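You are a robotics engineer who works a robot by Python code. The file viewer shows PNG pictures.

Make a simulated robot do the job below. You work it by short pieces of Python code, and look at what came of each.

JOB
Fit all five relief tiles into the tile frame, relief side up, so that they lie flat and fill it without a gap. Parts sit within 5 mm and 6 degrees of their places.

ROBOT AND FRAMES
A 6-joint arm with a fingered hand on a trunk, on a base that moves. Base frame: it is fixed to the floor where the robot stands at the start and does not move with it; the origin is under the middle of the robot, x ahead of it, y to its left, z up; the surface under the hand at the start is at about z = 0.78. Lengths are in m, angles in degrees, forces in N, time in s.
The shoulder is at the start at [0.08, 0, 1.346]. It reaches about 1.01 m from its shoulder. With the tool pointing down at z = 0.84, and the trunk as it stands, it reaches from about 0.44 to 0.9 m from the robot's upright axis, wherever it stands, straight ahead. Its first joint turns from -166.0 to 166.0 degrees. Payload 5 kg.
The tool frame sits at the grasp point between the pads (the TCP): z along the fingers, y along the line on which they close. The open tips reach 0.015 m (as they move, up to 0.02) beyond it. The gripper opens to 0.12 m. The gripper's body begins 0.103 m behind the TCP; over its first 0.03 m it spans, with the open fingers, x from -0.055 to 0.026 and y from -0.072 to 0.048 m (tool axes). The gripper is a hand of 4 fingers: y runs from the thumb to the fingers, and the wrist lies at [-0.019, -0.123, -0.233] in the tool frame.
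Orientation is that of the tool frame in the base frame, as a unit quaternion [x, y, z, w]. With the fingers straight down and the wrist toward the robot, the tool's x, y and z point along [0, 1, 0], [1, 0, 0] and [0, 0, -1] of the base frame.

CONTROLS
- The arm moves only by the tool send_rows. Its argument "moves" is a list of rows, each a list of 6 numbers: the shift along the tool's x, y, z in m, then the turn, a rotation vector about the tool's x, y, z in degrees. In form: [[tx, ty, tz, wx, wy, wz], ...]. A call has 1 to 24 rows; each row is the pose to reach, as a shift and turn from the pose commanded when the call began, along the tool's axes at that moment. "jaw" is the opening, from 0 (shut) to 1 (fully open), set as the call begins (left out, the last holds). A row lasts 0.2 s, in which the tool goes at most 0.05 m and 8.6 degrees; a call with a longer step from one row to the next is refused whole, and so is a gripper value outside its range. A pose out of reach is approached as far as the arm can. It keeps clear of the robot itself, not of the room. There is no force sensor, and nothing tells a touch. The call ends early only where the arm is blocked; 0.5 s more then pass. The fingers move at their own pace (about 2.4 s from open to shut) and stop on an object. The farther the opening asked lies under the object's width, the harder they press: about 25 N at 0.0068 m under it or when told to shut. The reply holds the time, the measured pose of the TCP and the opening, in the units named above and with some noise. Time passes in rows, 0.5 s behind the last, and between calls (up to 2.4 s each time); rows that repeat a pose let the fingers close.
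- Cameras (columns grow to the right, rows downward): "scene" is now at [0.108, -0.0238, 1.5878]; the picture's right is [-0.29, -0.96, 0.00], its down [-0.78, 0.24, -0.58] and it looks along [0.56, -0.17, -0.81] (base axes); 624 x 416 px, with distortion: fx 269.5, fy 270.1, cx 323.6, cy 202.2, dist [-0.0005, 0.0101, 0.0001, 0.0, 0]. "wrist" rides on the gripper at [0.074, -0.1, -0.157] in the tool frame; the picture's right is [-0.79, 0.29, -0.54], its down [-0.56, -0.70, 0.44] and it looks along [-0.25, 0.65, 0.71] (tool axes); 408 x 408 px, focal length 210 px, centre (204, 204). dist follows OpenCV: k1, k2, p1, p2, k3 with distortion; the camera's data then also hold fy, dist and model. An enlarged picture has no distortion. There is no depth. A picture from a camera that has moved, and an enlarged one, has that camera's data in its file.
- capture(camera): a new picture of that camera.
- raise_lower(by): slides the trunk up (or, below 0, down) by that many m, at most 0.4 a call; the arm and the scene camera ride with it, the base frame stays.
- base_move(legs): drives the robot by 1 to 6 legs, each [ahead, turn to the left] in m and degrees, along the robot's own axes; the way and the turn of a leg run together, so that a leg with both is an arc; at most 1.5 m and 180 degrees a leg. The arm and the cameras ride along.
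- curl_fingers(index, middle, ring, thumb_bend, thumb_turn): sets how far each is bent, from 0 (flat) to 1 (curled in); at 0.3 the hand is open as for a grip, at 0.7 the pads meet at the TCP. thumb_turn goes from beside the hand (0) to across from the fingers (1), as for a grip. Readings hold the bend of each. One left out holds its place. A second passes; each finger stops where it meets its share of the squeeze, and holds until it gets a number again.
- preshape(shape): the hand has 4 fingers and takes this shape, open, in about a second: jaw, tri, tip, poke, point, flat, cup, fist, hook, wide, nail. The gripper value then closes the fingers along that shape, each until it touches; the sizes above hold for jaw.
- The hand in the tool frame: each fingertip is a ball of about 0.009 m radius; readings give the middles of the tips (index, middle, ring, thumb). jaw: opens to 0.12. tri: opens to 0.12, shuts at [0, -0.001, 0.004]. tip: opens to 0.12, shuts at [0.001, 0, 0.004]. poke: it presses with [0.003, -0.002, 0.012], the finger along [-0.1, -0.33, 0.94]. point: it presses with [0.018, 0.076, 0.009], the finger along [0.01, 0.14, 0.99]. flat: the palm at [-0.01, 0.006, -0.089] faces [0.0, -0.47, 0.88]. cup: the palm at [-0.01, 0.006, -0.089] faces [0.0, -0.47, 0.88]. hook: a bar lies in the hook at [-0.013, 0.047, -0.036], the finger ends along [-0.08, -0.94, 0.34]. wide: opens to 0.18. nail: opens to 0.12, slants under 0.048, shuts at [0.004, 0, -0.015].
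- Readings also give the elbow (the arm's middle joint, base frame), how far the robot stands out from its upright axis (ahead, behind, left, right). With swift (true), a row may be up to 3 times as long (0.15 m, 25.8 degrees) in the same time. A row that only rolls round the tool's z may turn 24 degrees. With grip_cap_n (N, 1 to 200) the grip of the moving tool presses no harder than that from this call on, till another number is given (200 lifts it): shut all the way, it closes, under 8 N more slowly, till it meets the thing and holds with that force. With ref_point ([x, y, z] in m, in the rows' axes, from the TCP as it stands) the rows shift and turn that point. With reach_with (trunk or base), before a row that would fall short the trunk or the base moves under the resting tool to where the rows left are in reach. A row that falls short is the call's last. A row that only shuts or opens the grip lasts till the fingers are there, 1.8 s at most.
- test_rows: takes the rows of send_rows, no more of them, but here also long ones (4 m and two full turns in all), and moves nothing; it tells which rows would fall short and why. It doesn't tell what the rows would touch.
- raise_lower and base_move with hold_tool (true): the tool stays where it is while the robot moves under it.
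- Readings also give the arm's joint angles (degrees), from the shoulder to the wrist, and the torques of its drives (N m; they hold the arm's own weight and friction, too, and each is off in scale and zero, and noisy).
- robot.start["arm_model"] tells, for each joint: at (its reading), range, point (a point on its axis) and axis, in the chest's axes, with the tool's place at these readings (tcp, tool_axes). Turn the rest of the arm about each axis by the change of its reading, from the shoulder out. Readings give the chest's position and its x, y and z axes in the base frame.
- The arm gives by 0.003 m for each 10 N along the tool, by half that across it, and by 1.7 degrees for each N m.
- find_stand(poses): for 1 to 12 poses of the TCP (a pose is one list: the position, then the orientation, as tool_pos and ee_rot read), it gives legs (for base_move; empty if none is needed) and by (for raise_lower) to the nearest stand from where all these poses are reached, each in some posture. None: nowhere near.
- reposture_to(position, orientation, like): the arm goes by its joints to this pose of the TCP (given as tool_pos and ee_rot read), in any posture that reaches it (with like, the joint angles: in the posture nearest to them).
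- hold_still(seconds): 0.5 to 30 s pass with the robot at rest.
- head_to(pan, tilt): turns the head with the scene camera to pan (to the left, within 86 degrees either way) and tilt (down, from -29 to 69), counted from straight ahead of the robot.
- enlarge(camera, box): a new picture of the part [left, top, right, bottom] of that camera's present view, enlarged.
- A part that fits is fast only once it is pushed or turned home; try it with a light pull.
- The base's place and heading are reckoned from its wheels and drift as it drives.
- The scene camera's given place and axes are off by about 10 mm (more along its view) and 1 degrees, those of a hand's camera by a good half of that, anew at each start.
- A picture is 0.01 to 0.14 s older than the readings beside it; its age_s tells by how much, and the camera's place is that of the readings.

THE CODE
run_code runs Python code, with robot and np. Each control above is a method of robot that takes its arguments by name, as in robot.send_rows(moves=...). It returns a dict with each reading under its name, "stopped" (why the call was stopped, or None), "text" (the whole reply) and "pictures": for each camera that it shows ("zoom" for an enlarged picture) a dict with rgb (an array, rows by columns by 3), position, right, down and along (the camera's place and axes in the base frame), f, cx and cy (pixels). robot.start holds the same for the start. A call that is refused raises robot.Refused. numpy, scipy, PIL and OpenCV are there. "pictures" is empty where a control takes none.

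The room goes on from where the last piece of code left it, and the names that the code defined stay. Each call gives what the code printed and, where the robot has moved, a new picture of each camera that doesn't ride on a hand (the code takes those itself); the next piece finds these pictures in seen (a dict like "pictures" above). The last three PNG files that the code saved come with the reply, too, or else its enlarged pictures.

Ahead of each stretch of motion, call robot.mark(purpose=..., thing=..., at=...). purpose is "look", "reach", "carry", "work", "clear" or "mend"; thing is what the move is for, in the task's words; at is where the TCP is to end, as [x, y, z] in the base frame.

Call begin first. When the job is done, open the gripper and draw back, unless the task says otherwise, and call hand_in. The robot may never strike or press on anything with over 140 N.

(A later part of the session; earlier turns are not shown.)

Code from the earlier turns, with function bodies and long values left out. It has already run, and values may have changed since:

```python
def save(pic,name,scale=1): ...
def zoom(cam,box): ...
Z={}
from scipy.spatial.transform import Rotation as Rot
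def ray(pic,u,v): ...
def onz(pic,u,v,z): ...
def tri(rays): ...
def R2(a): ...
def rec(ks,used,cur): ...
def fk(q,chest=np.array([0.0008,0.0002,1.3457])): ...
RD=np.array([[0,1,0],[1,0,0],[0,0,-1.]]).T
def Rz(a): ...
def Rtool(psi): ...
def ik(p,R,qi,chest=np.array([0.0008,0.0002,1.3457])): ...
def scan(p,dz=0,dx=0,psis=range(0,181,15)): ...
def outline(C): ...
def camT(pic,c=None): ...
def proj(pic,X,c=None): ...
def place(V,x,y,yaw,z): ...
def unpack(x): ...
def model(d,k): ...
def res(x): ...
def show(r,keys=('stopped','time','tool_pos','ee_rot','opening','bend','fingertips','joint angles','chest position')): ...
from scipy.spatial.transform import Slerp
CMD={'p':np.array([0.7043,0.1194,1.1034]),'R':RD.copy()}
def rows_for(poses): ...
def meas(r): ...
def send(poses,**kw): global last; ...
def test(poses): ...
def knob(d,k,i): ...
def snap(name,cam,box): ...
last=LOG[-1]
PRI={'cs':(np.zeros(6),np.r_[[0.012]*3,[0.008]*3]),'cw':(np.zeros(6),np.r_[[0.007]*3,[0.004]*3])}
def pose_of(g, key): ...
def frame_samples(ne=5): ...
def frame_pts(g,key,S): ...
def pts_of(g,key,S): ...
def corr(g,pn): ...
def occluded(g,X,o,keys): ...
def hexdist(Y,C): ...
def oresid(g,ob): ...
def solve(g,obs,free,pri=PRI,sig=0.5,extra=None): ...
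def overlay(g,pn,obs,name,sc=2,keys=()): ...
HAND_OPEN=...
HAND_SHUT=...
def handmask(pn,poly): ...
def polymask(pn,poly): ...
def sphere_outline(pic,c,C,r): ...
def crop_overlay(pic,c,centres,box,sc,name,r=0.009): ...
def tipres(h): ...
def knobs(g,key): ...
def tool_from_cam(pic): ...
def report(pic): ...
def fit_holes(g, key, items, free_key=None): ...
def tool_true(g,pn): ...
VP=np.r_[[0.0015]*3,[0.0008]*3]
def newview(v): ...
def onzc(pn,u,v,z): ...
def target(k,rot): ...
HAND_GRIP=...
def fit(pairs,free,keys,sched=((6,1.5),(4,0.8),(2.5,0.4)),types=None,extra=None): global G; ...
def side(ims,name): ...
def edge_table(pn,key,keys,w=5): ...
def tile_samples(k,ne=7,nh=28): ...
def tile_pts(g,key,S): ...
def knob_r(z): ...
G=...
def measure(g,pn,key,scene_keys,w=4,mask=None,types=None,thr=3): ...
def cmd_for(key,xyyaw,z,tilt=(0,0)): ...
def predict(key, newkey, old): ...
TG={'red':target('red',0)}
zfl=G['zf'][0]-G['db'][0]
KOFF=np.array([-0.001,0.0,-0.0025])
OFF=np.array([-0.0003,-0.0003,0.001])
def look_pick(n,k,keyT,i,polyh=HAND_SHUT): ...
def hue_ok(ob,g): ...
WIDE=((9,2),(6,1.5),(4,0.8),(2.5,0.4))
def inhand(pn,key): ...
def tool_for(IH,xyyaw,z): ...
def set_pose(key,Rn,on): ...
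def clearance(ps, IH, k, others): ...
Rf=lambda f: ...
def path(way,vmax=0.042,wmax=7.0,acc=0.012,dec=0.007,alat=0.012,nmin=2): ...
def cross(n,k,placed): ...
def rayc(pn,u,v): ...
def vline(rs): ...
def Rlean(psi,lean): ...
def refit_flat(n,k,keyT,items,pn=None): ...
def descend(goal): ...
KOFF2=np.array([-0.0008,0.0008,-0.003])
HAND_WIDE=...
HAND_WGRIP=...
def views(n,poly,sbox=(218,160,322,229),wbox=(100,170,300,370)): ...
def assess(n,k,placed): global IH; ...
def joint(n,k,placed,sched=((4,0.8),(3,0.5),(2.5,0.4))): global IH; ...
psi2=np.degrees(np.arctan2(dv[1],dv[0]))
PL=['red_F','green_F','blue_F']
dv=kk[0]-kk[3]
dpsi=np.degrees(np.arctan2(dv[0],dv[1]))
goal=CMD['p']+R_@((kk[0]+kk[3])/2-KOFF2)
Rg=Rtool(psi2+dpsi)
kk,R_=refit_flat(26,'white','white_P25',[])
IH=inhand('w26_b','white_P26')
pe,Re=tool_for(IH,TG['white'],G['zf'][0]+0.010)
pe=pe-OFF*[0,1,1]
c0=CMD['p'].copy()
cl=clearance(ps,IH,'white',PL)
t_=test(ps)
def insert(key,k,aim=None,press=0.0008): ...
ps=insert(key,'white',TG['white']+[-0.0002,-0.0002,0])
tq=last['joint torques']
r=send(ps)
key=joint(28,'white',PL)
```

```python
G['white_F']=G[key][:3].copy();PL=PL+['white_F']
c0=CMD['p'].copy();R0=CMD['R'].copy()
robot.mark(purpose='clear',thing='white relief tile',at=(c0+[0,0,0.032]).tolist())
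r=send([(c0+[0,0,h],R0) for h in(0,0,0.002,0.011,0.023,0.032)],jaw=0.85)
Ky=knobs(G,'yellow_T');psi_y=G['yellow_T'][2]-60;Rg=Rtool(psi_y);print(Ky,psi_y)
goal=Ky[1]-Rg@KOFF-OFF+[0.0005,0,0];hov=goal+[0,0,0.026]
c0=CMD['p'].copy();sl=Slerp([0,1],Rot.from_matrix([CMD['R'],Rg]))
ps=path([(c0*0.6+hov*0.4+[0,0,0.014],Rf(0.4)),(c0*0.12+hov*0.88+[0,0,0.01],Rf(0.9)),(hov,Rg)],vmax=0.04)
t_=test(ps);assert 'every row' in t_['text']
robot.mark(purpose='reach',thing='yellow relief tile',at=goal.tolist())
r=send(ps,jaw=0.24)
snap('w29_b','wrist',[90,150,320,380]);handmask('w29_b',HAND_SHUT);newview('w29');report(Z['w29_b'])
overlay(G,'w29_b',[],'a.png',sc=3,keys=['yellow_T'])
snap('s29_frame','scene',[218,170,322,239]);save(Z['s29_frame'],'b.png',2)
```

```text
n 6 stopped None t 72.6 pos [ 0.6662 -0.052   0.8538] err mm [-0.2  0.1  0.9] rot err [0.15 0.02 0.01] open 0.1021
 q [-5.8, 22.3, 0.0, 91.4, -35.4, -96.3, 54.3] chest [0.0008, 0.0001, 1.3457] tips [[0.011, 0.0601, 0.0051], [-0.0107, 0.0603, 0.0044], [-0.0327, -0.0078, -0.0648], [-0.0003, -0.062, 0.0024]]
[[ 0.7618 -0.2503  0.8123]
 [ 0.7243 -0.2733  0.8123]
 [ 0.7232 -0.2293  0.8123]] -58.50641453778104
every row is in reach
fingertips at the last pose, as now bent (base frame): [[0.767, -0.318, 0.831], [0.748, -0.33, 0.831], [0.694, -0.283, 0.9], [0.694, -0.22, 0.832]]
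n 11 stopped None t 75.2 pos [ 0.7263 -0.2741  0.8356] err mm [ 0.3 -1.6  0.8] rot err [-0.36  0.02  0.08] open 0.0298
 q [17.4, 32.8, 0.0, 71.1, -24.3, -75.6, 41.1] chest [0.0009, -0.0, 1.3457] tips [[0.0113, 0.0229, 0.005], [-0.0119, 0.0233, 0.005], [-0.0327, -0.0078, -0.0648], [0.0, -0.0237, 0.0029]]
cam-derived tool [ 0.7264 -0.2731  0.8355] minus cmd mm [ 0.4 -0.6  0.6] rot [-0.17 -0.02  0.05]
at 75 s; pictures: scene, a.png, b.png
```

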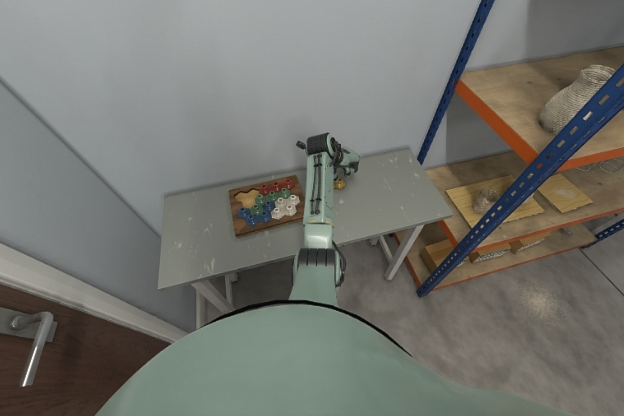

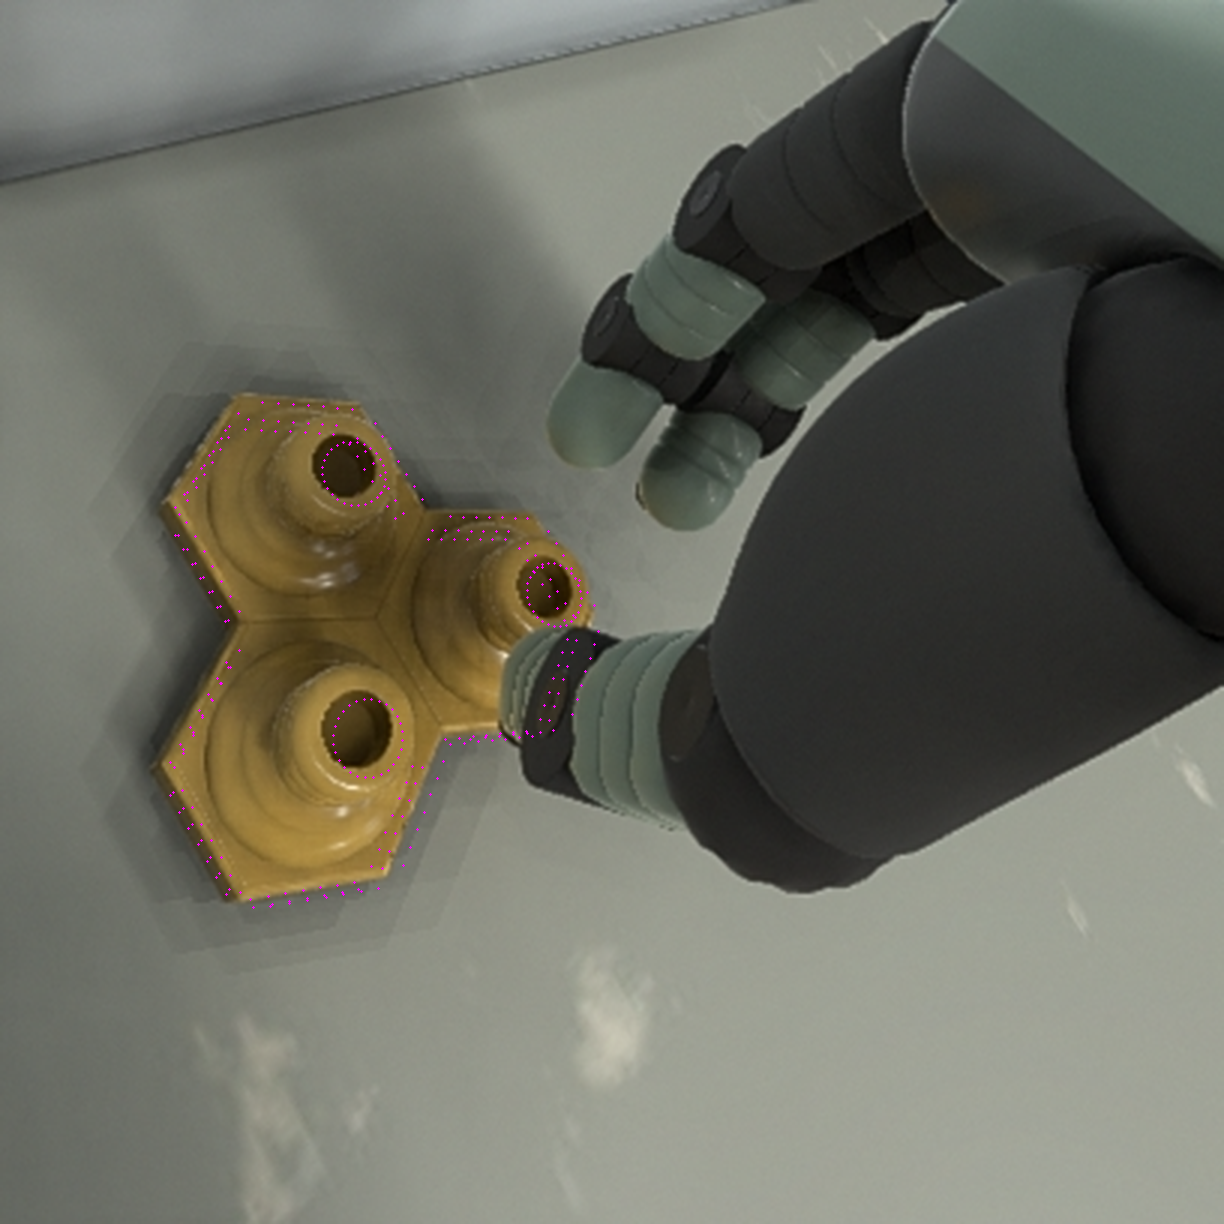

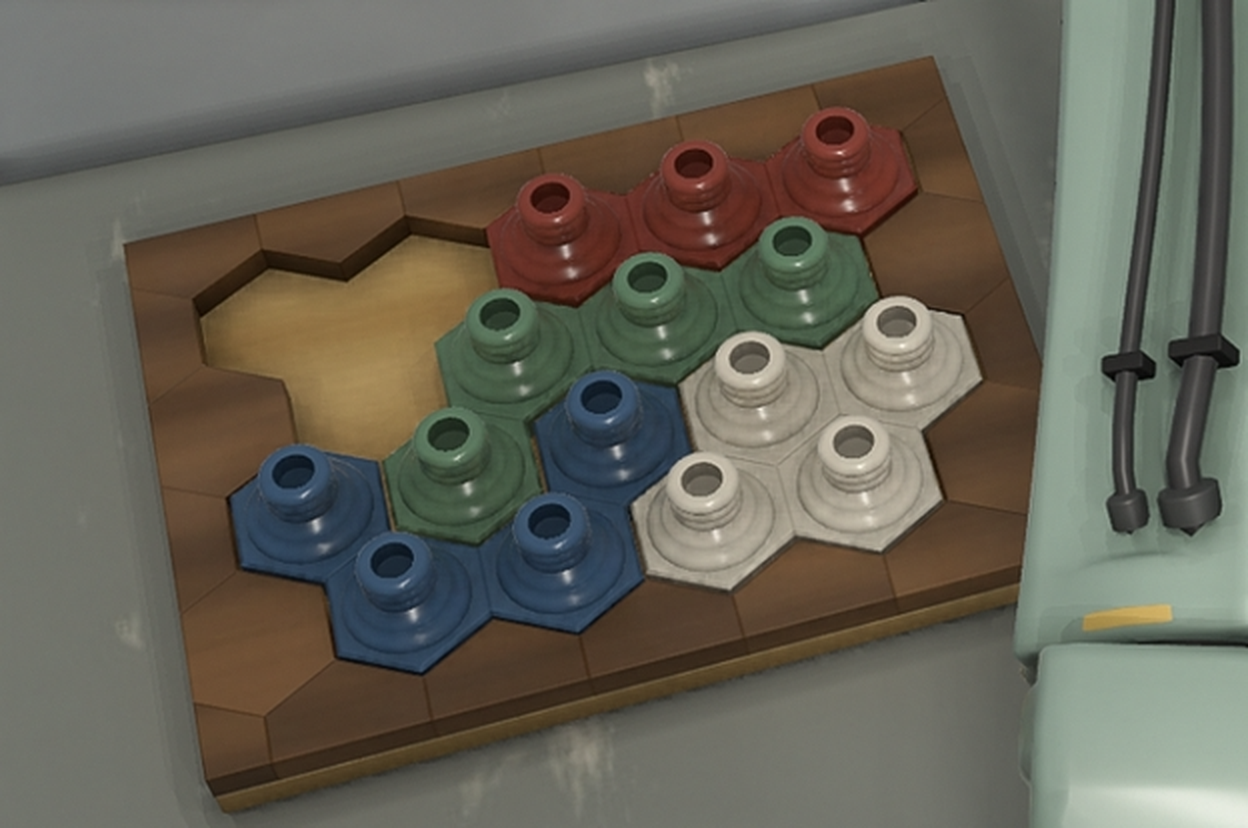

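```python
newview('s29');PRI['v_s29']=(np.zeros(6),VP/4)
fit([('s29_frame','frame')]+[('s29_frame',q_) for q_ in PL],['v_s29']+PL,['frame']+PL,sched=((4,0.8),(2.5,0.4)))
for q_ in PL: print(q_,((G[q_][:2]-TG[q_[:-2]][:2])*1000).round(2),round((G[q_][2]-TG[q_[:-2]][2]+180)%360-180,2))
kk,R_=refit_flat(29,'yellow','yellow_T',[(0,344/3,466/3),(1,545/3,587/3),(2,356/3,729/3)])
KOFF=np.array([-0.001,0.0005,-0.0027])
goal=CMD['p']+R_@(kk[1]-KOFF);print(goal)
assert np.linalg.norm(goal[:2]-CMD['p'][:2])<0.004 and abs(goal[2]-0.8087)<0.002
r=send(descend(goal))
snap('w30_b','wrist',[90,150,320,380]);handmask('w30_b',HAND_SHUT);newview('w30');report(Z['w30_b'])
kk,R_=refit_flat(30,'yellow','yellow_P29',[])
```

```text
s29_frame frame 181 0.13 0.81
   s29_frame red_F 118 0.07 0.92
   s29_frame green_F 157 0.08 0.99
   s29_frame blue_F 158 0.08 0.97
   s29_frame white_F 145 0.08 1.0
v_s29 [-0.0001, -0.0, 0.0001, -0.0001, -0.0001, 0.0001] +- [0.0002, 0.0002, 0.0003, 0.0002, 0.0002, 0.0001]
red_F [0.7607, -0.0398, 1.8096] +- [0.0001, 0.0001, 0.0749]
green_F [0.711, -0.0026, 62.3512] +- [0.0001, 0.0, 0.0458]
blue_F [0.6614, 0.045, -178.5756] +- [0.0001, 0.0, 0.049]
white_F [0.665, -0.0536, -118.6076] +- [0.0001, 0.0, 0.0592]
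red_F [ 0.57 -0.05] -0.01
green_F [-0.29  0.14] 0.54
blue_F [-0.75 -0.16] -0.39
white_F [-0.25  0.17] -0.42
   w29_b yellow_P29 130 0.14 0.89
yellow_P29 [0.7385, -0.2504, 1.3802, 0.7803, -0.0111, 0.0669] +- [0.0001, 0.0001, 0.0761, 0.0002, 0.0776, 0.085]
knobs in tool mm [[ 44.2512  -0.3212  23.5449]
 [  0.2297  -0.4467  23.5497]
 [ 22.3491 -38.5075  23.4251]]
[ 0.7265 -0.2711  0.8086]
n 5 stopped None t 76.5 pos [ 0.7272 -0.2712  0.8099] err mm [ 0.7 -0.1  1.3] rot err [-0.36  0.02  0.08] open 0.0298
 q [17.2, 32.6, 0.0, 67.0, -25.0, -71.7, 43.2] chest [0.0008, -0.0, 1.3457] tips [[0.0113, 0.0229, 0.005], [-0.0119, 0.0233, 0.005], [-0.0327, -0.0078, -0.0648], [0.0, -0.0237, 0.0029]]
cam-derived tool [ 0.7274 -0.2707  0.8101] minus cmd mm [0.9 0.5 1.5] rot [-0.23  0.    0.05]
   w30_b yellow_P30 108 0.13 0.96
yellow_P30 [0.7382, -0.2499, 1.578, 0.7816, -0.0066, -0.0508] +- [0.0001, 0.0001, 0.0771, 0.0002, 0.0799, 0.0832]
knobs in tool mm [[ 41.989    0.6117  -3.1785]
 [ -2.0324   0.6345  -3.0539]
 [ 19.9583 -37.5006  -3.2246]]
at 77 s; pictures: scene, a.png
```

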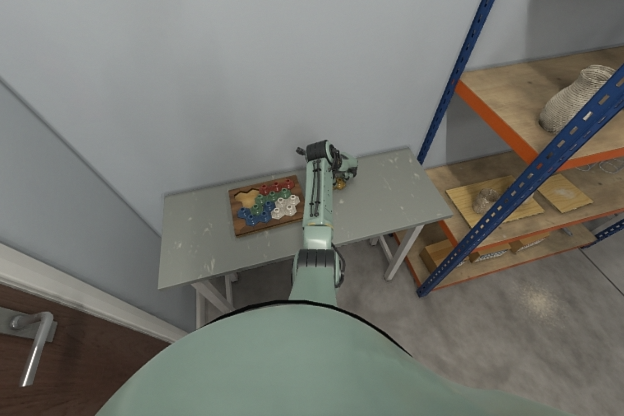

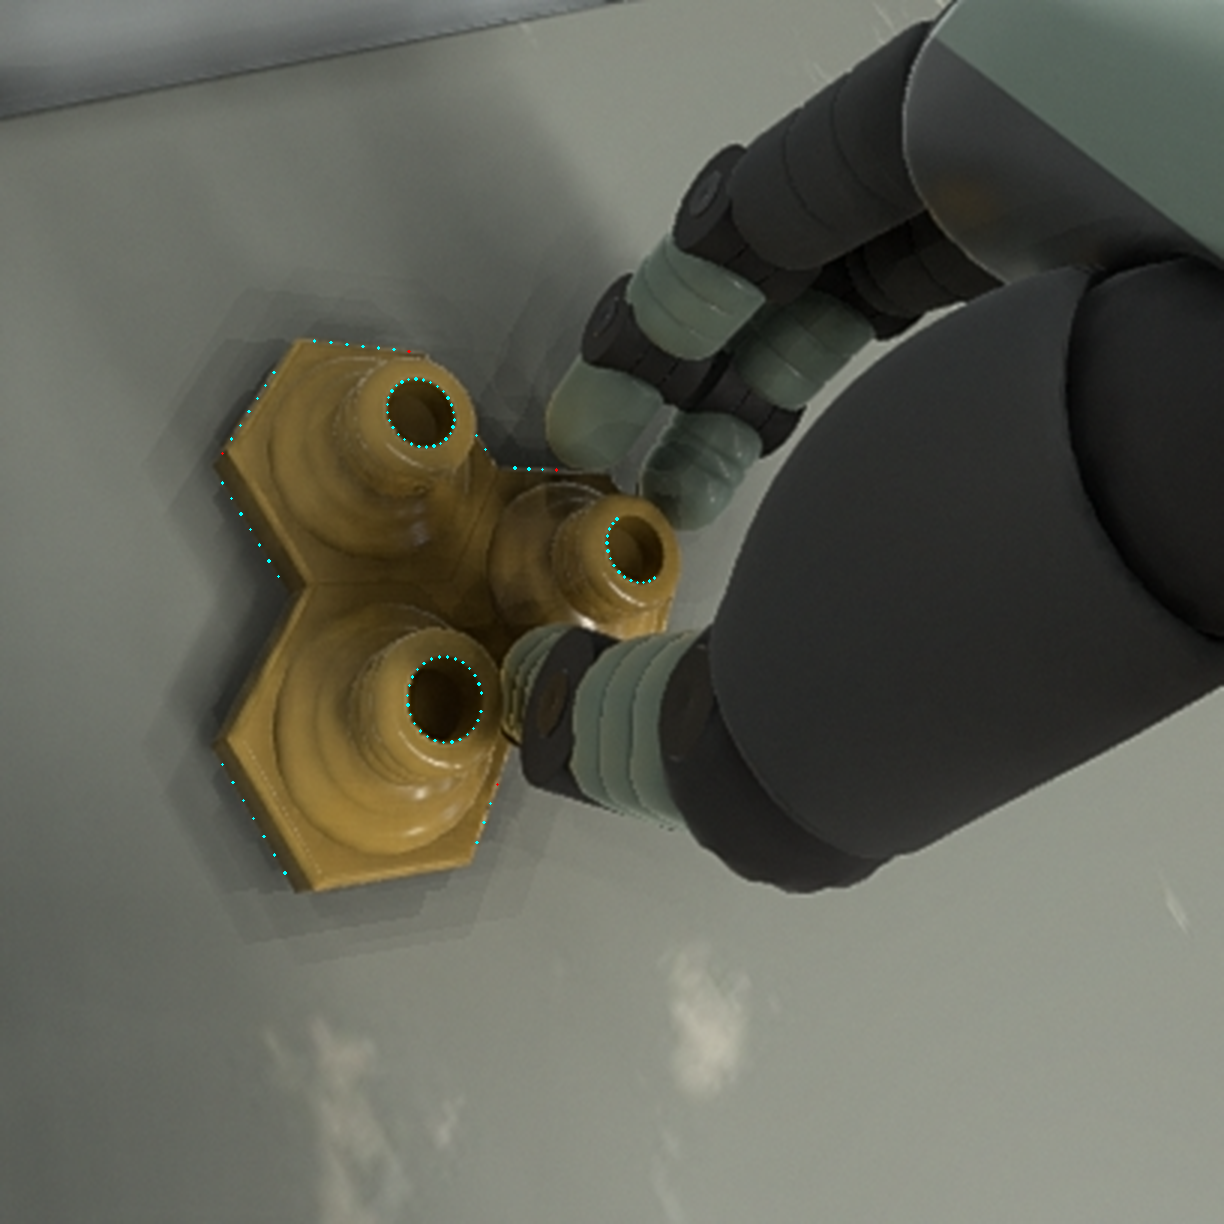

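```python
r=send([(CMD['p'],CMD['R'])],jaw=0,grip_cap_n=15)
assert 0.007<r['opening']<0.02
TG['yellow']=target('yellow',60);print(TG['yellow'])
robot.mark(purpose='carry',thing='yellow relief tile',at=[0.757,0.049,0.821])
IH=inhand('w30_b','yellow_P30');c0=CMD['p'].copy()
r=send([(c0+[0,0,h],Rg) for h in(0.004,0.012,0.022,0.028,0.03)])
snap('w31_b','wrist',[90,150,320,380]);handmask('w31_b',HAND_GRIP);newview('w31');report(Z['w31_b'])
p_,R_=tool_true(G,'w31_b');set_pose('yellow_L',R_@IH[0],p_+R_@IH[1])
overlay(G,'w31_b',[],'a.png',sc=3,keys=['yellow_L'])
```

```text
n 1 stopped None t 77.6 pos [ 0.7274 -0.2715  0.8096] err mm [ 0.9 -0.4  1. ] rot err [-0.47 -0.01  0.08] open 0.0156
 q [17.2, 32.5, 0.0, 67.0, -25.0, -71.6, 43.2] chest [0.0009, -0.0001, 1.3457] tips [[0.0117, 0.0124, 0.0049], [-0.013, 0.0184, 0.0038], [-0.0327, -0.0078, -0.0648], [-0.0002, -0.0201, 0.0041]]
[ 0.744   0.0698 61.8162]
n 5 stopped None t 79.1 pos [ 0.7267 -0.2709  0.8386] err mm [0.2 0.2 0. ] rot err [0.22 0.06 0.08] open 0.0113
 q [17.4, 32.9, 0.0, 71.4, -24.0, -76.0, 41.1] chest [0.001, -0.0001, 1.3457] tips [[0.0125, 0.0114, 0.005], [-0.0114, 0.0165, 0.0036], [-0.0332, -0.0047, -0.0767], [-0.001, -0.0155, 0.0023]]
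cam-derived tool [ 0.7262 -0.2715  0.8379] minus cmd mm [-0.3 -0.4 -0.7] rot [ 0.1  -0.08 -0.02]
at 79 s; pictures: scene, a.png
```

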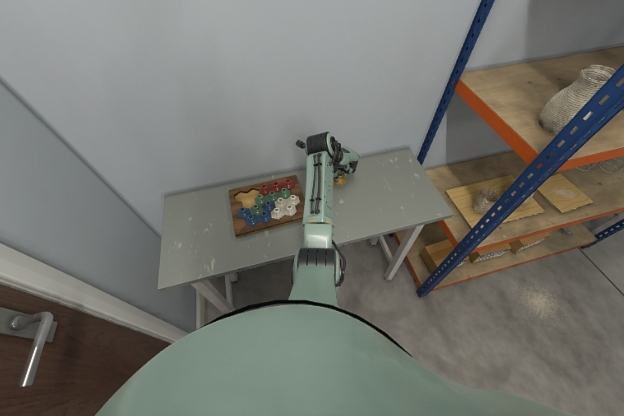

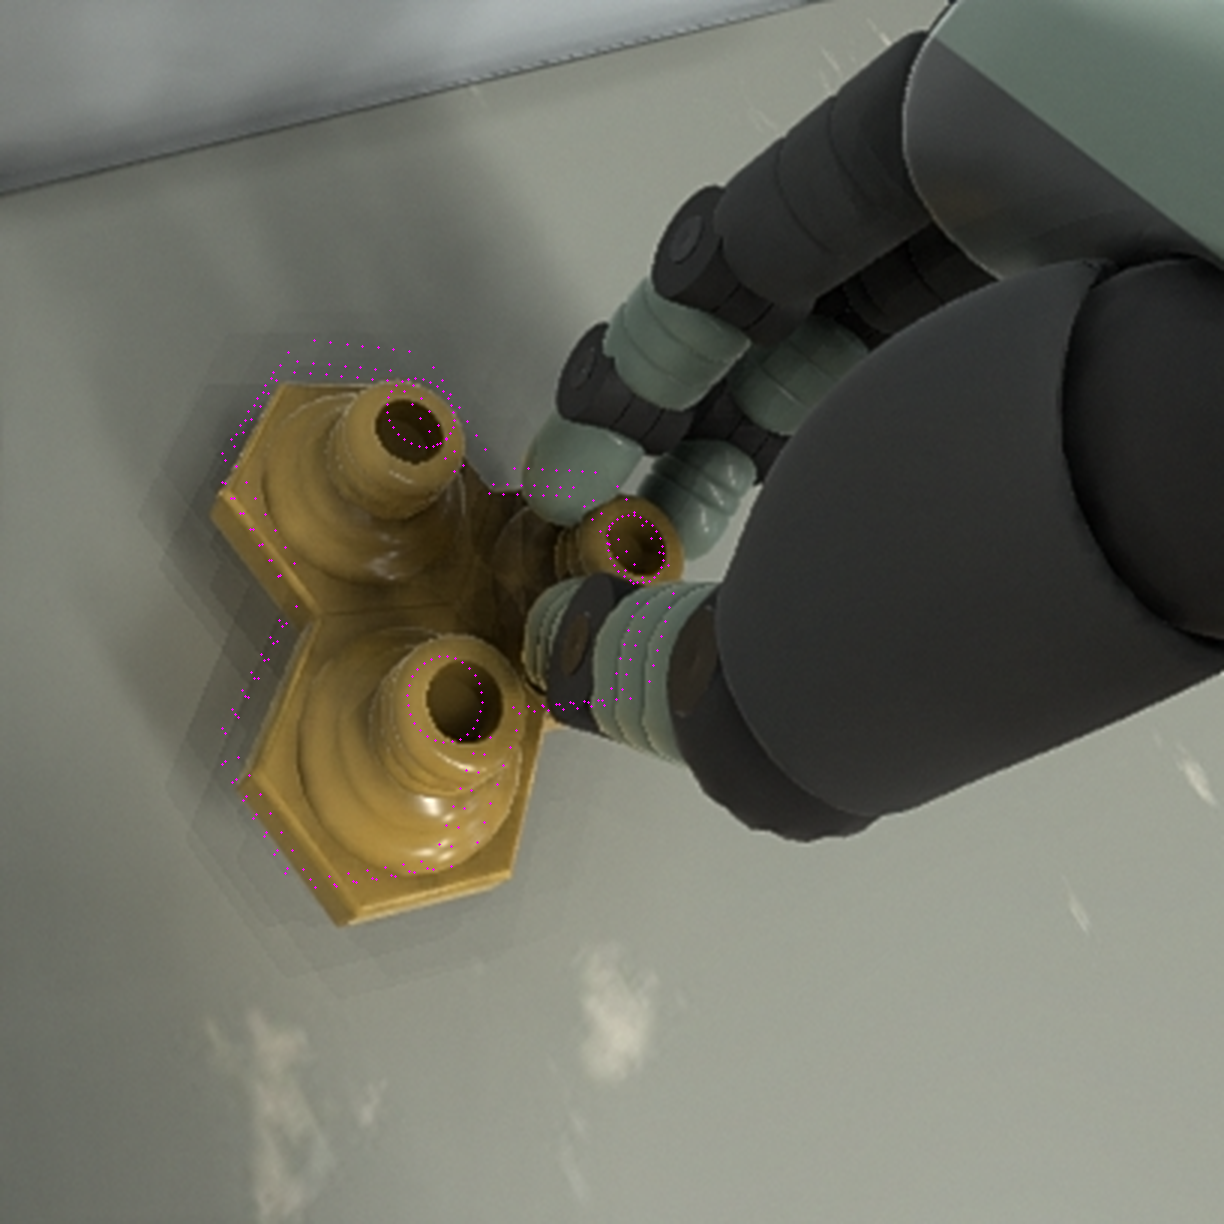

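```python
fit_holes(G,'yellow_L',[('w31_b',0,408/3,431/3),('w31_b',1,636/3,545/3),('w31_b',2,463/3,701/3)])
ob=fit([('w31_b','yellow_L')],['yellow_L'],['yellow_L'],sched=WIDE)
overlay(G,'w31_b',ob,'c.png',sc=2)
IH=inhand('w31_b','yellow_L')
r_=oresid(G,ob[0]);assert (np.abs(r_)<0.8).mean()>0.8 and np.abs(G['yellow_L'][4:]).max()<12
pe,Re=tool_for(IH,TG['yellow'],G['zf'][0]+0.008);pe=pe-OFF*[0,1,1];print(pe,Rot.from_matrix(Re@RD.T).as_euler('zyx',degrees=True))
c0=CMD['p'].copy();sl=Slerp([0,1],Rot.from_matrix([CMD['R'],Re]))
ps=path([(c0*0.88+pe*0.12+[0,0,0.026],Rf(0.14)),(c0*0.55+pe*0.45+[0,0,0.04],Rf(0.55)),(c0*0.1+pe*0.9+[0,0,0.037],Rf(0.97)),(pe+[0,-0.002,0.023],Re),(pe,Re)],vmax=0.04,wmax=7.5,acc=0.012,dec=0.007)
cl=clearance(ps,IH,'yellow',PL);print(len(ps),[c[0] for c in cl]);assert len(ps)<=24 and min(c[0] for c in cl)>5
t_=test(ps);assert 'every row' in t_['text']
robot.mark(purpose='carry',thing='yellow relief tile',at=(pe-[0,0,0.0176]).tolist())
r=send(ps);print(r['stands out'])
views(32,HAND_GRIP);key=assess(32,'yellow',PL);key=joint(32,'yellow',PL)
```

```text
yellow_L [ 0.7331 -0.2519  5.1313  0.8062  1.4428  5.3191] [ 0.9 -0.2 -0.6 -0.6 -0.3  0.7  0.5  1.8]
   w31_b yellow_L 128 0.14 0.93
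yellow_L [0.7317, -0.2499, 4.4925, 0.8085, 3.1281, 7.9623] +- [0.0001, 0.0001, 0.0874, 0.0002, 0.1179, 0.1362]
[0.7557 0.0513 0.8391] [-0.8784 -6.8753  5.1589]
16 [25, 36, 48, 54, 41, 23, 22, 23, 23, 23, 22, 18, 33, 20, 10, 7]
every row is in reach
fingertips at the last pose, as now bent (base frame): [[0.767, 0.063, 0.837], [0.773, 0.039, 0.837], [0.741, 0.011, 0.912], [0.741, 0.051, 0.835]]
n 16 stopped None t 82.8 pos [0.7545 0.051  0.839 ] err mm [-1.2 -0.3 -0.1] rot err [ 0.07  0.1  -0.1 ] open 0.0114
 q [-1.5, 22.3, 0.0, 86.0, 2.4, -64.4, 4.5] chest [0.001, 0.0001, 1.3457] tips [[0.0125, 0.0114, 0.005], [-0.0118, 0.0164, 0.0039], [-0.0331, -0.0058, -0.0764], [0.0, -0.0155, 0.0034]]
[0.815, 0.296, 0.338, 0.338]
cam-derived tool [0.7535 0.0506 0.8384] minus cmd mm [-2.1 -0.7 -0.7] rot [ 0.18  0.11 -0.11]
   w32_all frame 66 0.29 0.7
   w32_b frame 35 0.35 0.54
v_w32 [0.0017, -0.0003, -0.0023, 0.0004, -0.0009, -0.0005] +- [0.0011, 0.0011, 0.0008, 0.0003, 0.0002, 0.0002]
   w32_b yellow_H32 133 0.17 0.92
yellow_H32 [0.7426, 0.0703, 59.4692, 0.8105, -0.8072, 0.122] +- [0.0001, 0.0001, 0.072, 0.0001, 0.1064, 0.1022]
error to target mm/deg [-1.35  0.52] -2.35 above floor mm 17.57 tilt [-0.81  0.12]
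   w32_all frame 67 0.32 0.66
   w32_b frame 35 0.42 0.6
   w32_b yellow_H32 126 0.2 0.92
   s32_frame yellow_H32 93 0.11 0.97
   w32_all red_F 28 0.35 0.89
   w32_b red_F 4 1.07 0.25
   w32_all green_F 154 0.16 0.89
   w32_b green_F 136 0.1 0.97
   w32_all blue_F 86 0.15 0.9
   w32_b blue_F 64 0.1 0.83
   w32_all white_F 37 0.22 1.0
   w32_b white_F 5 0.35 1.0
v_w32 [0.003, 0.0005, -0.0019, 0.0001, -0.0006, -0.0003] +- [0.0006, 0.0005, 0.0003, 0.0001, 0.0001, 0.0001]
yellow_H32 [0.743, 0.0704, 59.5304, 0.8099, -0.7086, -0.1651] +- [0.0001, 0.0001, 0.0632, 0.0001, 0.0975, 0.0904]
error to target mm/deg [-1.01  0.53] -2.29 above floor mm 16.94 tilt [-0.71 -0.17]
at 83 s; pictures: scene, c.png, a.png, b.png
```

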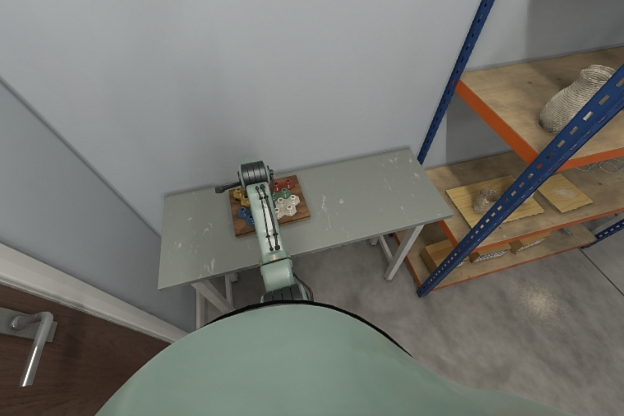

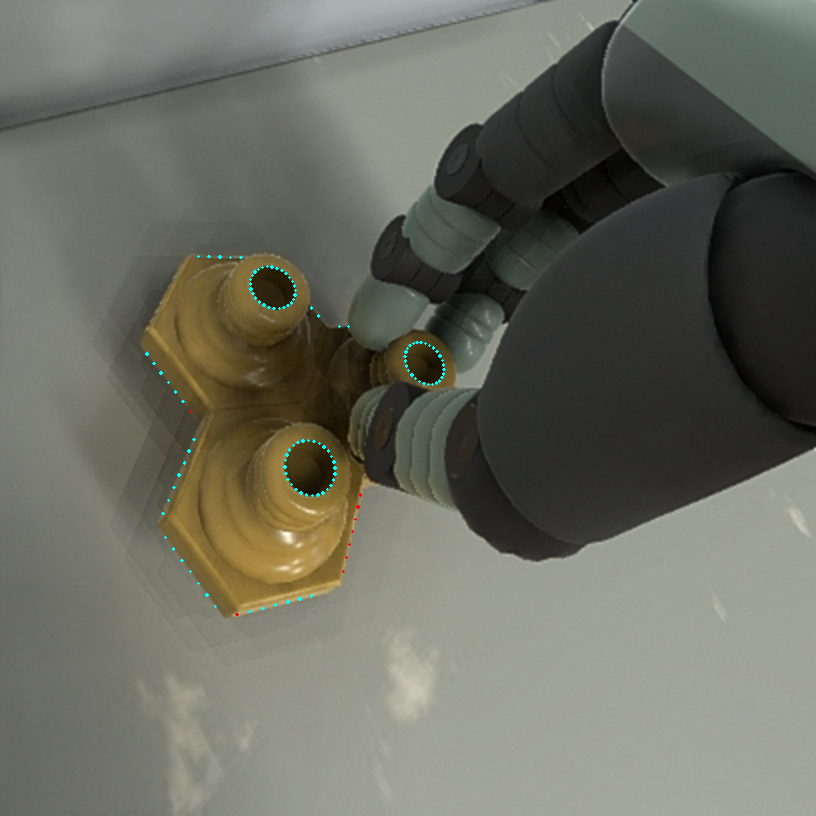

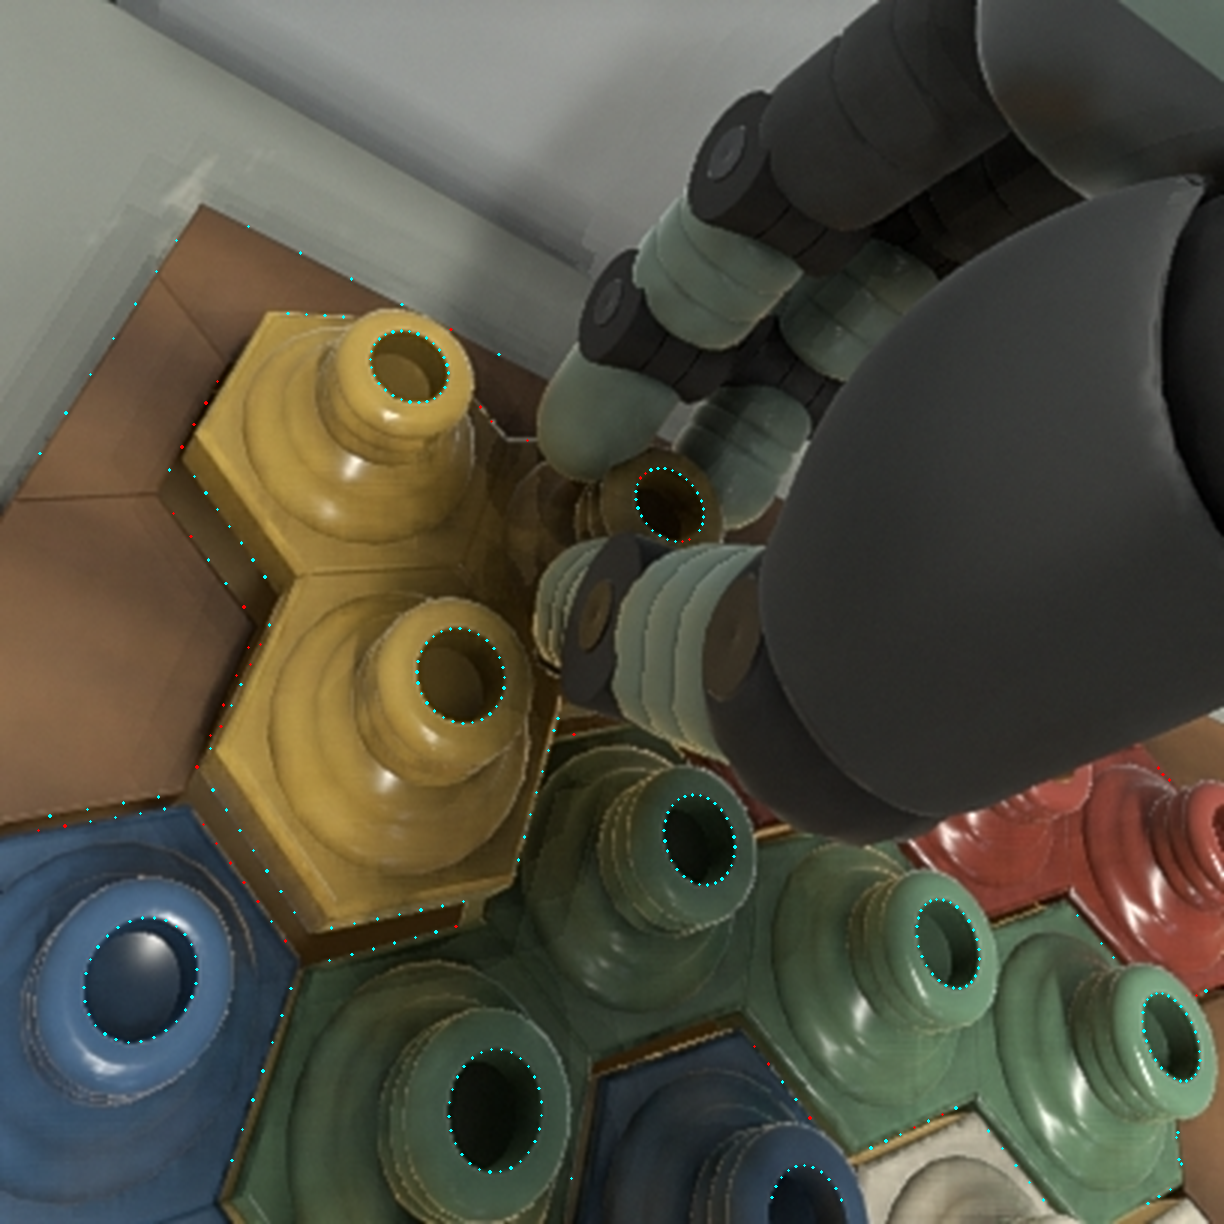

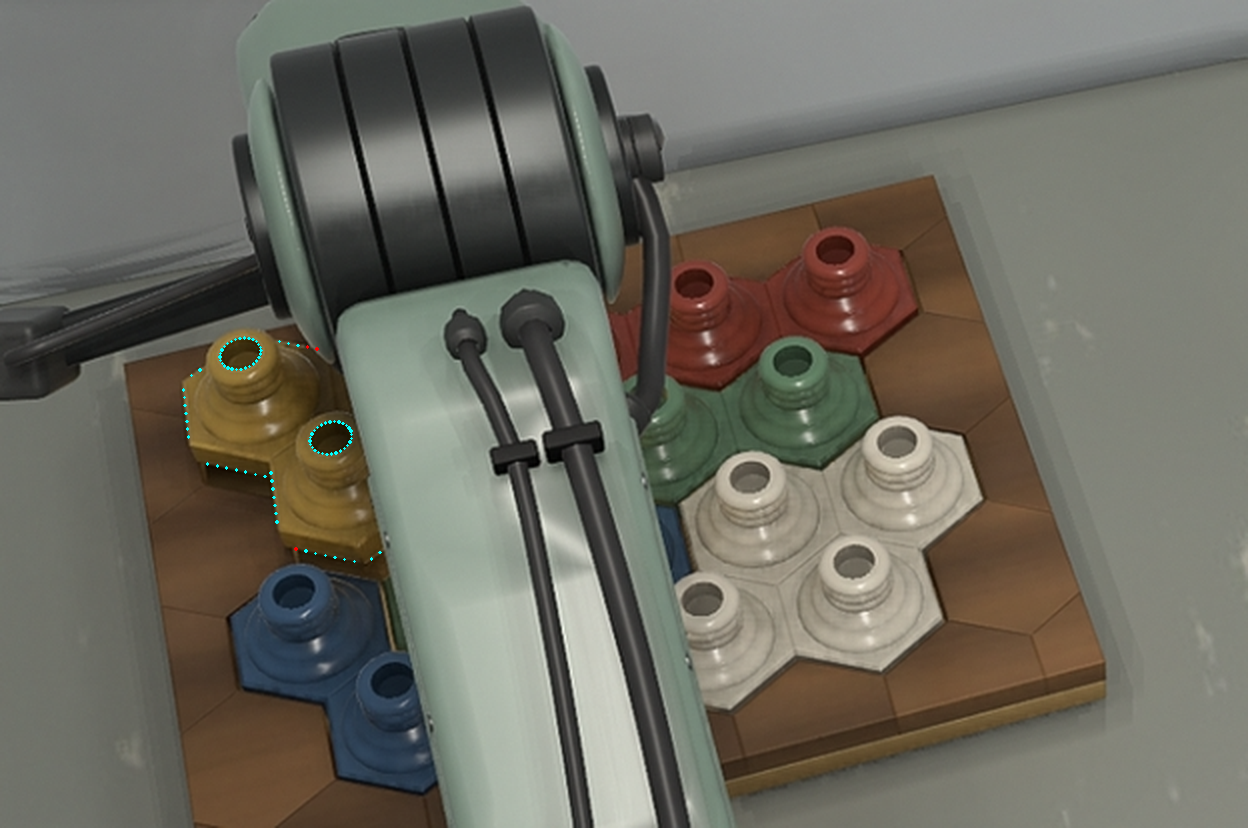

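```python
ps=insert(key,'yellow',TG['yellow']+[-0.0001,0.0001,0])
robot.mark(purpose='carry',thing='yellow relief tile',at=ps[-1][0].tolist())
tq=last['joint torques'];r=send(ps);print(tq,r['joint torques'])
views(33,HAND_GRIP);key=assess(33,'yellow',PL);key=joint(33,'yellow',PL)
```

```text
n 8 stopped None t 84.7 pos [0.7577 0.0502 0.8229] err mm [ 0.3 -0.8  1.8] rot err [ 0.2   0.14 -0.05] open 0.011
 q [-0.5, 22.6, 0.0, 82.6, 5.7, -61.7, 1.0] chest [0.0008, 0.0001, 1.3457] tips [[0.0122, 0.0101, 0.0035], [-0.0118, 0.0164, 0.0039], [-0.0331, -0.0058, -0.0764], [0.0, -0.0155, 0.0034]]
[-0.7, 22.84, 0.48, 12.46, 0.28, 1.51, 0.27] [-1.05, 23.26, 0.49, 10.57, 0.37, 1.57, 0.17]
cam-derived tool [0.7569 0.0499 0.8223] minus cmd mm [-0.5 -1.1  1.2] rot [ 0.22  0.08 -0.12]
   w33_all frame 55 0.14 0.89
   w33_b frame 35 0.16 0.89
v_w33 [0.0005, -0.0011, -0.0005, -0.0002, -0.0006, -0.0005] +- [0.0011, 0.0011, 0.0011, 0.0003, 0.0003, 0.0002]
   w33_b yellow_H33 105 0.13 0.93
yellow_H33 [0.7441, 0.0695, 62.4931, 0.7939, -0.1801, 0.2826] +- [0.0001, 0.0001, 0.0897, 0.0001, 0.1249, 0.1188]
error to target mm/deg [ 0.15 -0.3 ] 0.68 above floor mm 0.93 tilt [-0.18  0.28]
   w33_all frame 54 0.15 0.89
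   w33_b frame 34 0.17 0.91
   w33_b yellow_H33 105 0.16 0.94
   s33_frame yellow_H33 77 0.07 0.95
   w33_all red_F 15 0.49 0.67
   w33_b red_F 14 0.14 0.86
   w33_all green_F 113 0.16 0.88
   w33_b green_F 89 0.14 0.93
   w33_all blue_F 89 0.14 0.92
   w33_b blue_F 59 0.16 0.95
   w33_all white_F 28 0.17 1.0
   w33_b white_F 3 0.33 1.0
v_w33 [0.0017, -0.0009, -0.0013, -0.0005, -0.0003, -0.0003] +- [0.0005, 0.0005, 0.0003, 0.0001, 0.0001, 0.0001]
yellow_H33 [0.7446, 0.0695, 62.6694, 0.7932, -0.1963, -0.0451] +- [0.0001, 0.0001, 0.0699, 0.0001, 0.0945, 0.0988]
error to target mm/deg [ 0.65 -0.29] 0.85 above floor mm 0.28 tilt [-0.2  -0.05]
at 85 s; pictures: scene, a.png, b.png
```

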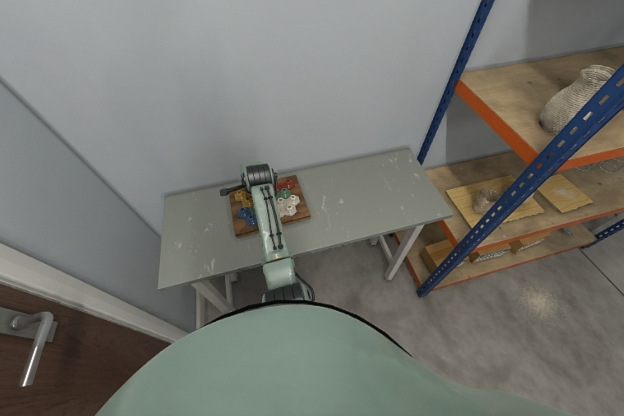

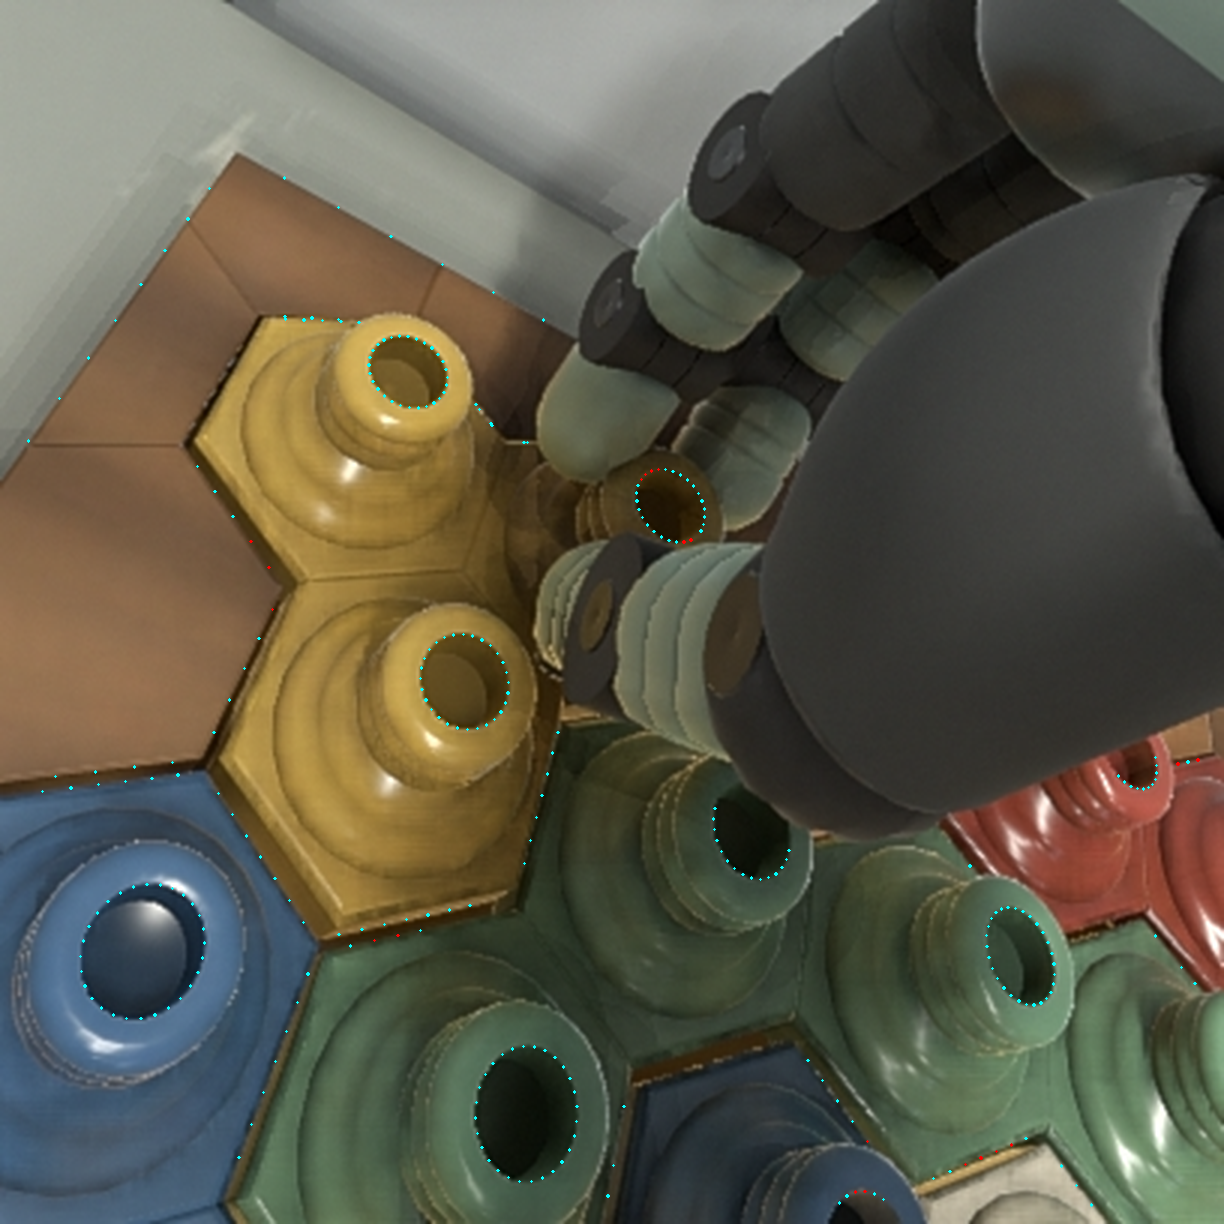

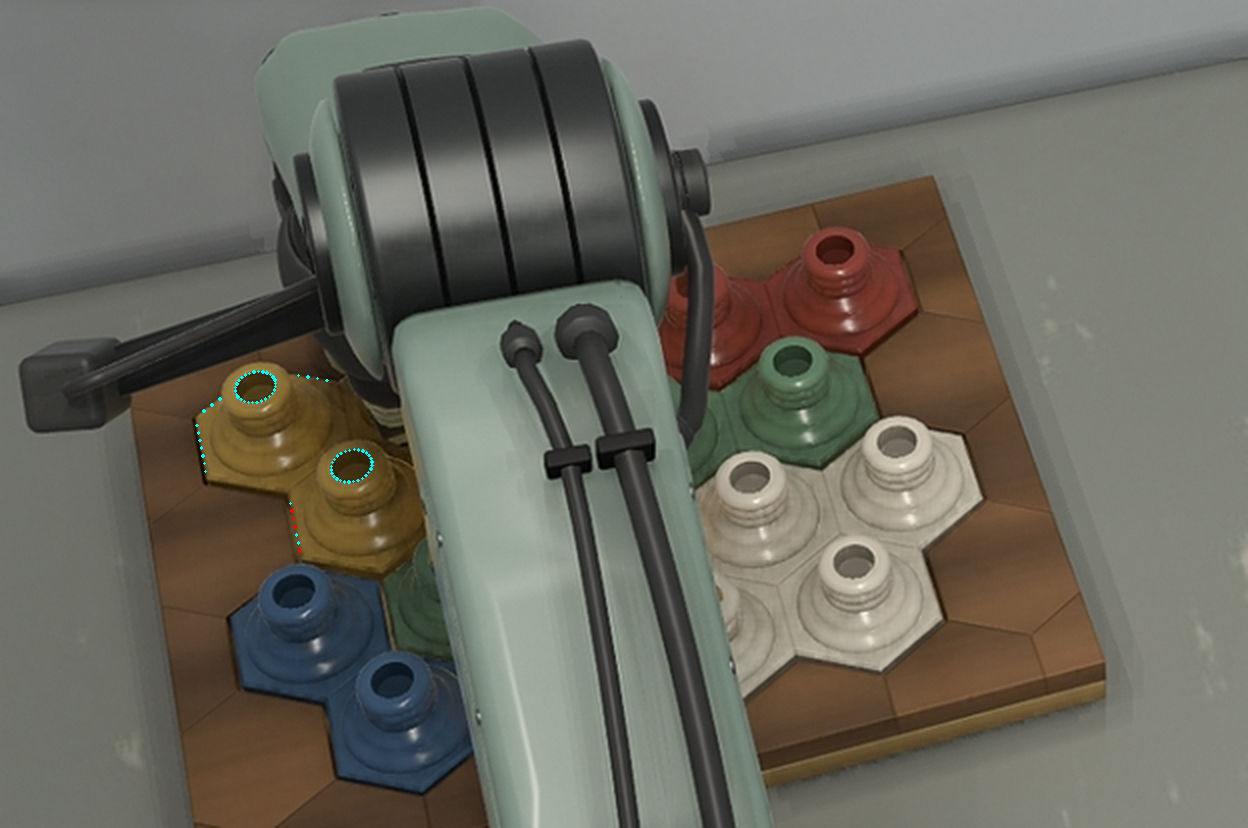

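```python
G['yellow_F']=G[key][:3].copy();PL=PL+['yellow_F']
c0=CMD['p'].copy();R0=CMD['R'].copy();pe=np.array([0.64,0.25,0.97])
robot.mark(purpose='clear',thing='yellow relief tile',at=pe.tolist())
r=send([(c0+[0,0,h],R0) for h in(0,0,0.002,0.011,0.024,0.036)],jaw=0.215)
ps=path([(CMD['p']+[-0.03,0.035,0.045],Rtool(4)),(pe,Rtool(15))],vmax=0.045)
t_=test(ps);assert 'every row' in t_['text']
r=send(ps,jaw=1.0)
snap('s34_frame','scene',[218,170,322,239]);newview('s34');PRI['v_s34']=(np.zeros(6),VP/4)
snap('w34_all','wrist',[0,0,408,408]);newview('w34');handmask('w34_all',HAND_OPEN)
K6=[]
for q_ in PL:
    k6=q_[:-2]+'_E';G[k6]=np.r_[G[q_],zfl,0,0];K6.append(k6)
fit([('s34_frame','frame')]+[('s34_frame',q_) for q_ in PL],PL,['frame']+PL,sched=((4,0.8),(2.5,0.4)))
ob=fit([('s34_frame',q_) for q_ in K6],K6,['frame']+K6,sched=((3,0.6),(2.5,0.4)))
for q_,k6 in zip(PL,K6): print(q_,'off mm',((G[q_][:2]-TG[q_[:-2]][:2])*1000).round(2),'deg',round((G[q_][2]-TG[q_[:-2]][2]+180)%360-180,2),'| free fit: height mm',round((G[k6][3]-zfl)*1000,1),'tilt',G[k6][4:].round(1))
save(Z['s34_frame'],'a.png',2);save(Z['w34_all'],'b.png',2)
```

```text
n 6 stopped None t 87.2 pos [0.7578 0.0518 0.8562] err mm [ 0.4  0.8 -0.9] rot err [ 0.12  0.22 -0.05] open 0.0252
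 q [-0.5, 23.5, 0.0, 87.1, 5.4, -67.1, 1.6] chest [0.0008, 0.0001, 1.3457] tips [[0.0126, 0.0217, 0.005], [-0.0111, 0.0216, 0.0047], [-0.0325, -0.008, -0.0659], [0.0013, -0.0239, 0.0041]]
every row is in reach
fingertips at the last pose, as now bent (base frame): [[0.658, 0.267, 0.965], [0.664, 0.245, 0.965], [0.641, 0.216, 1.036], [0.616, 0.244, 0.966]]
n 12 stopped None t 89.9 pos [0.6396 0.2495 0.9701] err mm [-0.4 -0.5  0.1] rot err [-0.25  0.05 -0.05] open 0.1126
 q [-24.1, 26.5, 0.0, 106.9, -5.6, -97.0, 6.5] chest [0.0009, 0.0002, 1.3457] tips [[0.0104, 0.066, 0.0055], [-0.0107, 0.069, 0.0045], [-0.0325, -0.008, -0.0659], [-0.0004, -0.0692, 0.0022]]
   s34_frame frame 158 0.21 0.73
   s34_frame red_F 118 0.09 0.96
   s34_frame green_F 157 0.07 0.97
   s34_frame blue_F 158 0.09 0.97
   s34_frame white_F 145 0.06 1.0
   s34_frame yellow_F 112 0.07 0.97
red_F [0.7607, -0.0398, 1.8001] +- [0.0, 0.0, 0.0721]
green_F [0.711, -0.0026, 62.3363] +- [0.0, 0.0, 0.0426]
blue_F [0.6613, 0.045, -178.5732] +- [0.0, 0.0, 0.0467]
white_F [0.665, -0.0536, -118.5991] +- [0.0, 0.0, 0.0565]
yellow_F [0.7436, 0.0702, 61.4845] +- [0.0, 0.0, 0.0829]
   s34_frame red_E 118 0.07 0.94
   s34_frame green_E 157 0.08 0.97
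   s34_frame blue_E 158 0.09 0.97
   s34_frame white_E 145 0.06 1.0
   s34_frame yellow_E 112 0.07 0.98
red_E [0.7611, -0.0396, 2.134, 0.7924, 0.3934, 0.0088] +- [0.0006, 0.0001, 0.1921, 0.0007, 0.2044, 0.2158]
green_E [0.7101, -0.0025, 62.542, 0.794, 0.3227, -0.0773] +- [0.0005, 0.0001, 0.1019, 0.0006, 0.1245, 0.1213]
blue_E [0.6622, 0.0452, -178.5181, 0.7918, 0.1072, -0.0854] +- [0.0005, 0.0001, 0.064, 0.0006, 0.0916, 0.1007]
white_E [0.6654, -0.0537, -118.6271, 0.7924, -0.0373, -0.1048] +- [0.0007, 0.0001, 0.0808, 0.001, 0.1202, 0.1143]
yellow_E [0.7449, 0.0703, 61.4694, 0.7914, -0.0262, -0.1152] +- [0.0011, 0.0002, 0.0933, 0.0013, 0.131, 0.1269]
red_F off mm [ 0.52 -0.01] deg -0.02 | free fit: height mm -0.5 tilt [0.4 0. ]
green_F off mm [-0.36  0.18] deg 0.52 | free fit: height mm 1.1 tilt [ 0.3 -0.1]
blue_F off mm [-0.83 -0.17] deg -0.39 | free fit: height mm -1.1 tilt [ 0.1 -0.1]
white_F off mm [-0.3   0.18] deg -0.42 | free fit: height mm -0.6 tilt [-0.  -0.1]
yellow_F off mm [-0.35  0.33] deg -0.33 | free fit: height mm -1.5 tilt [-0.  -0.1]
at 90 s; pictures: scene, a.png, b.png
```

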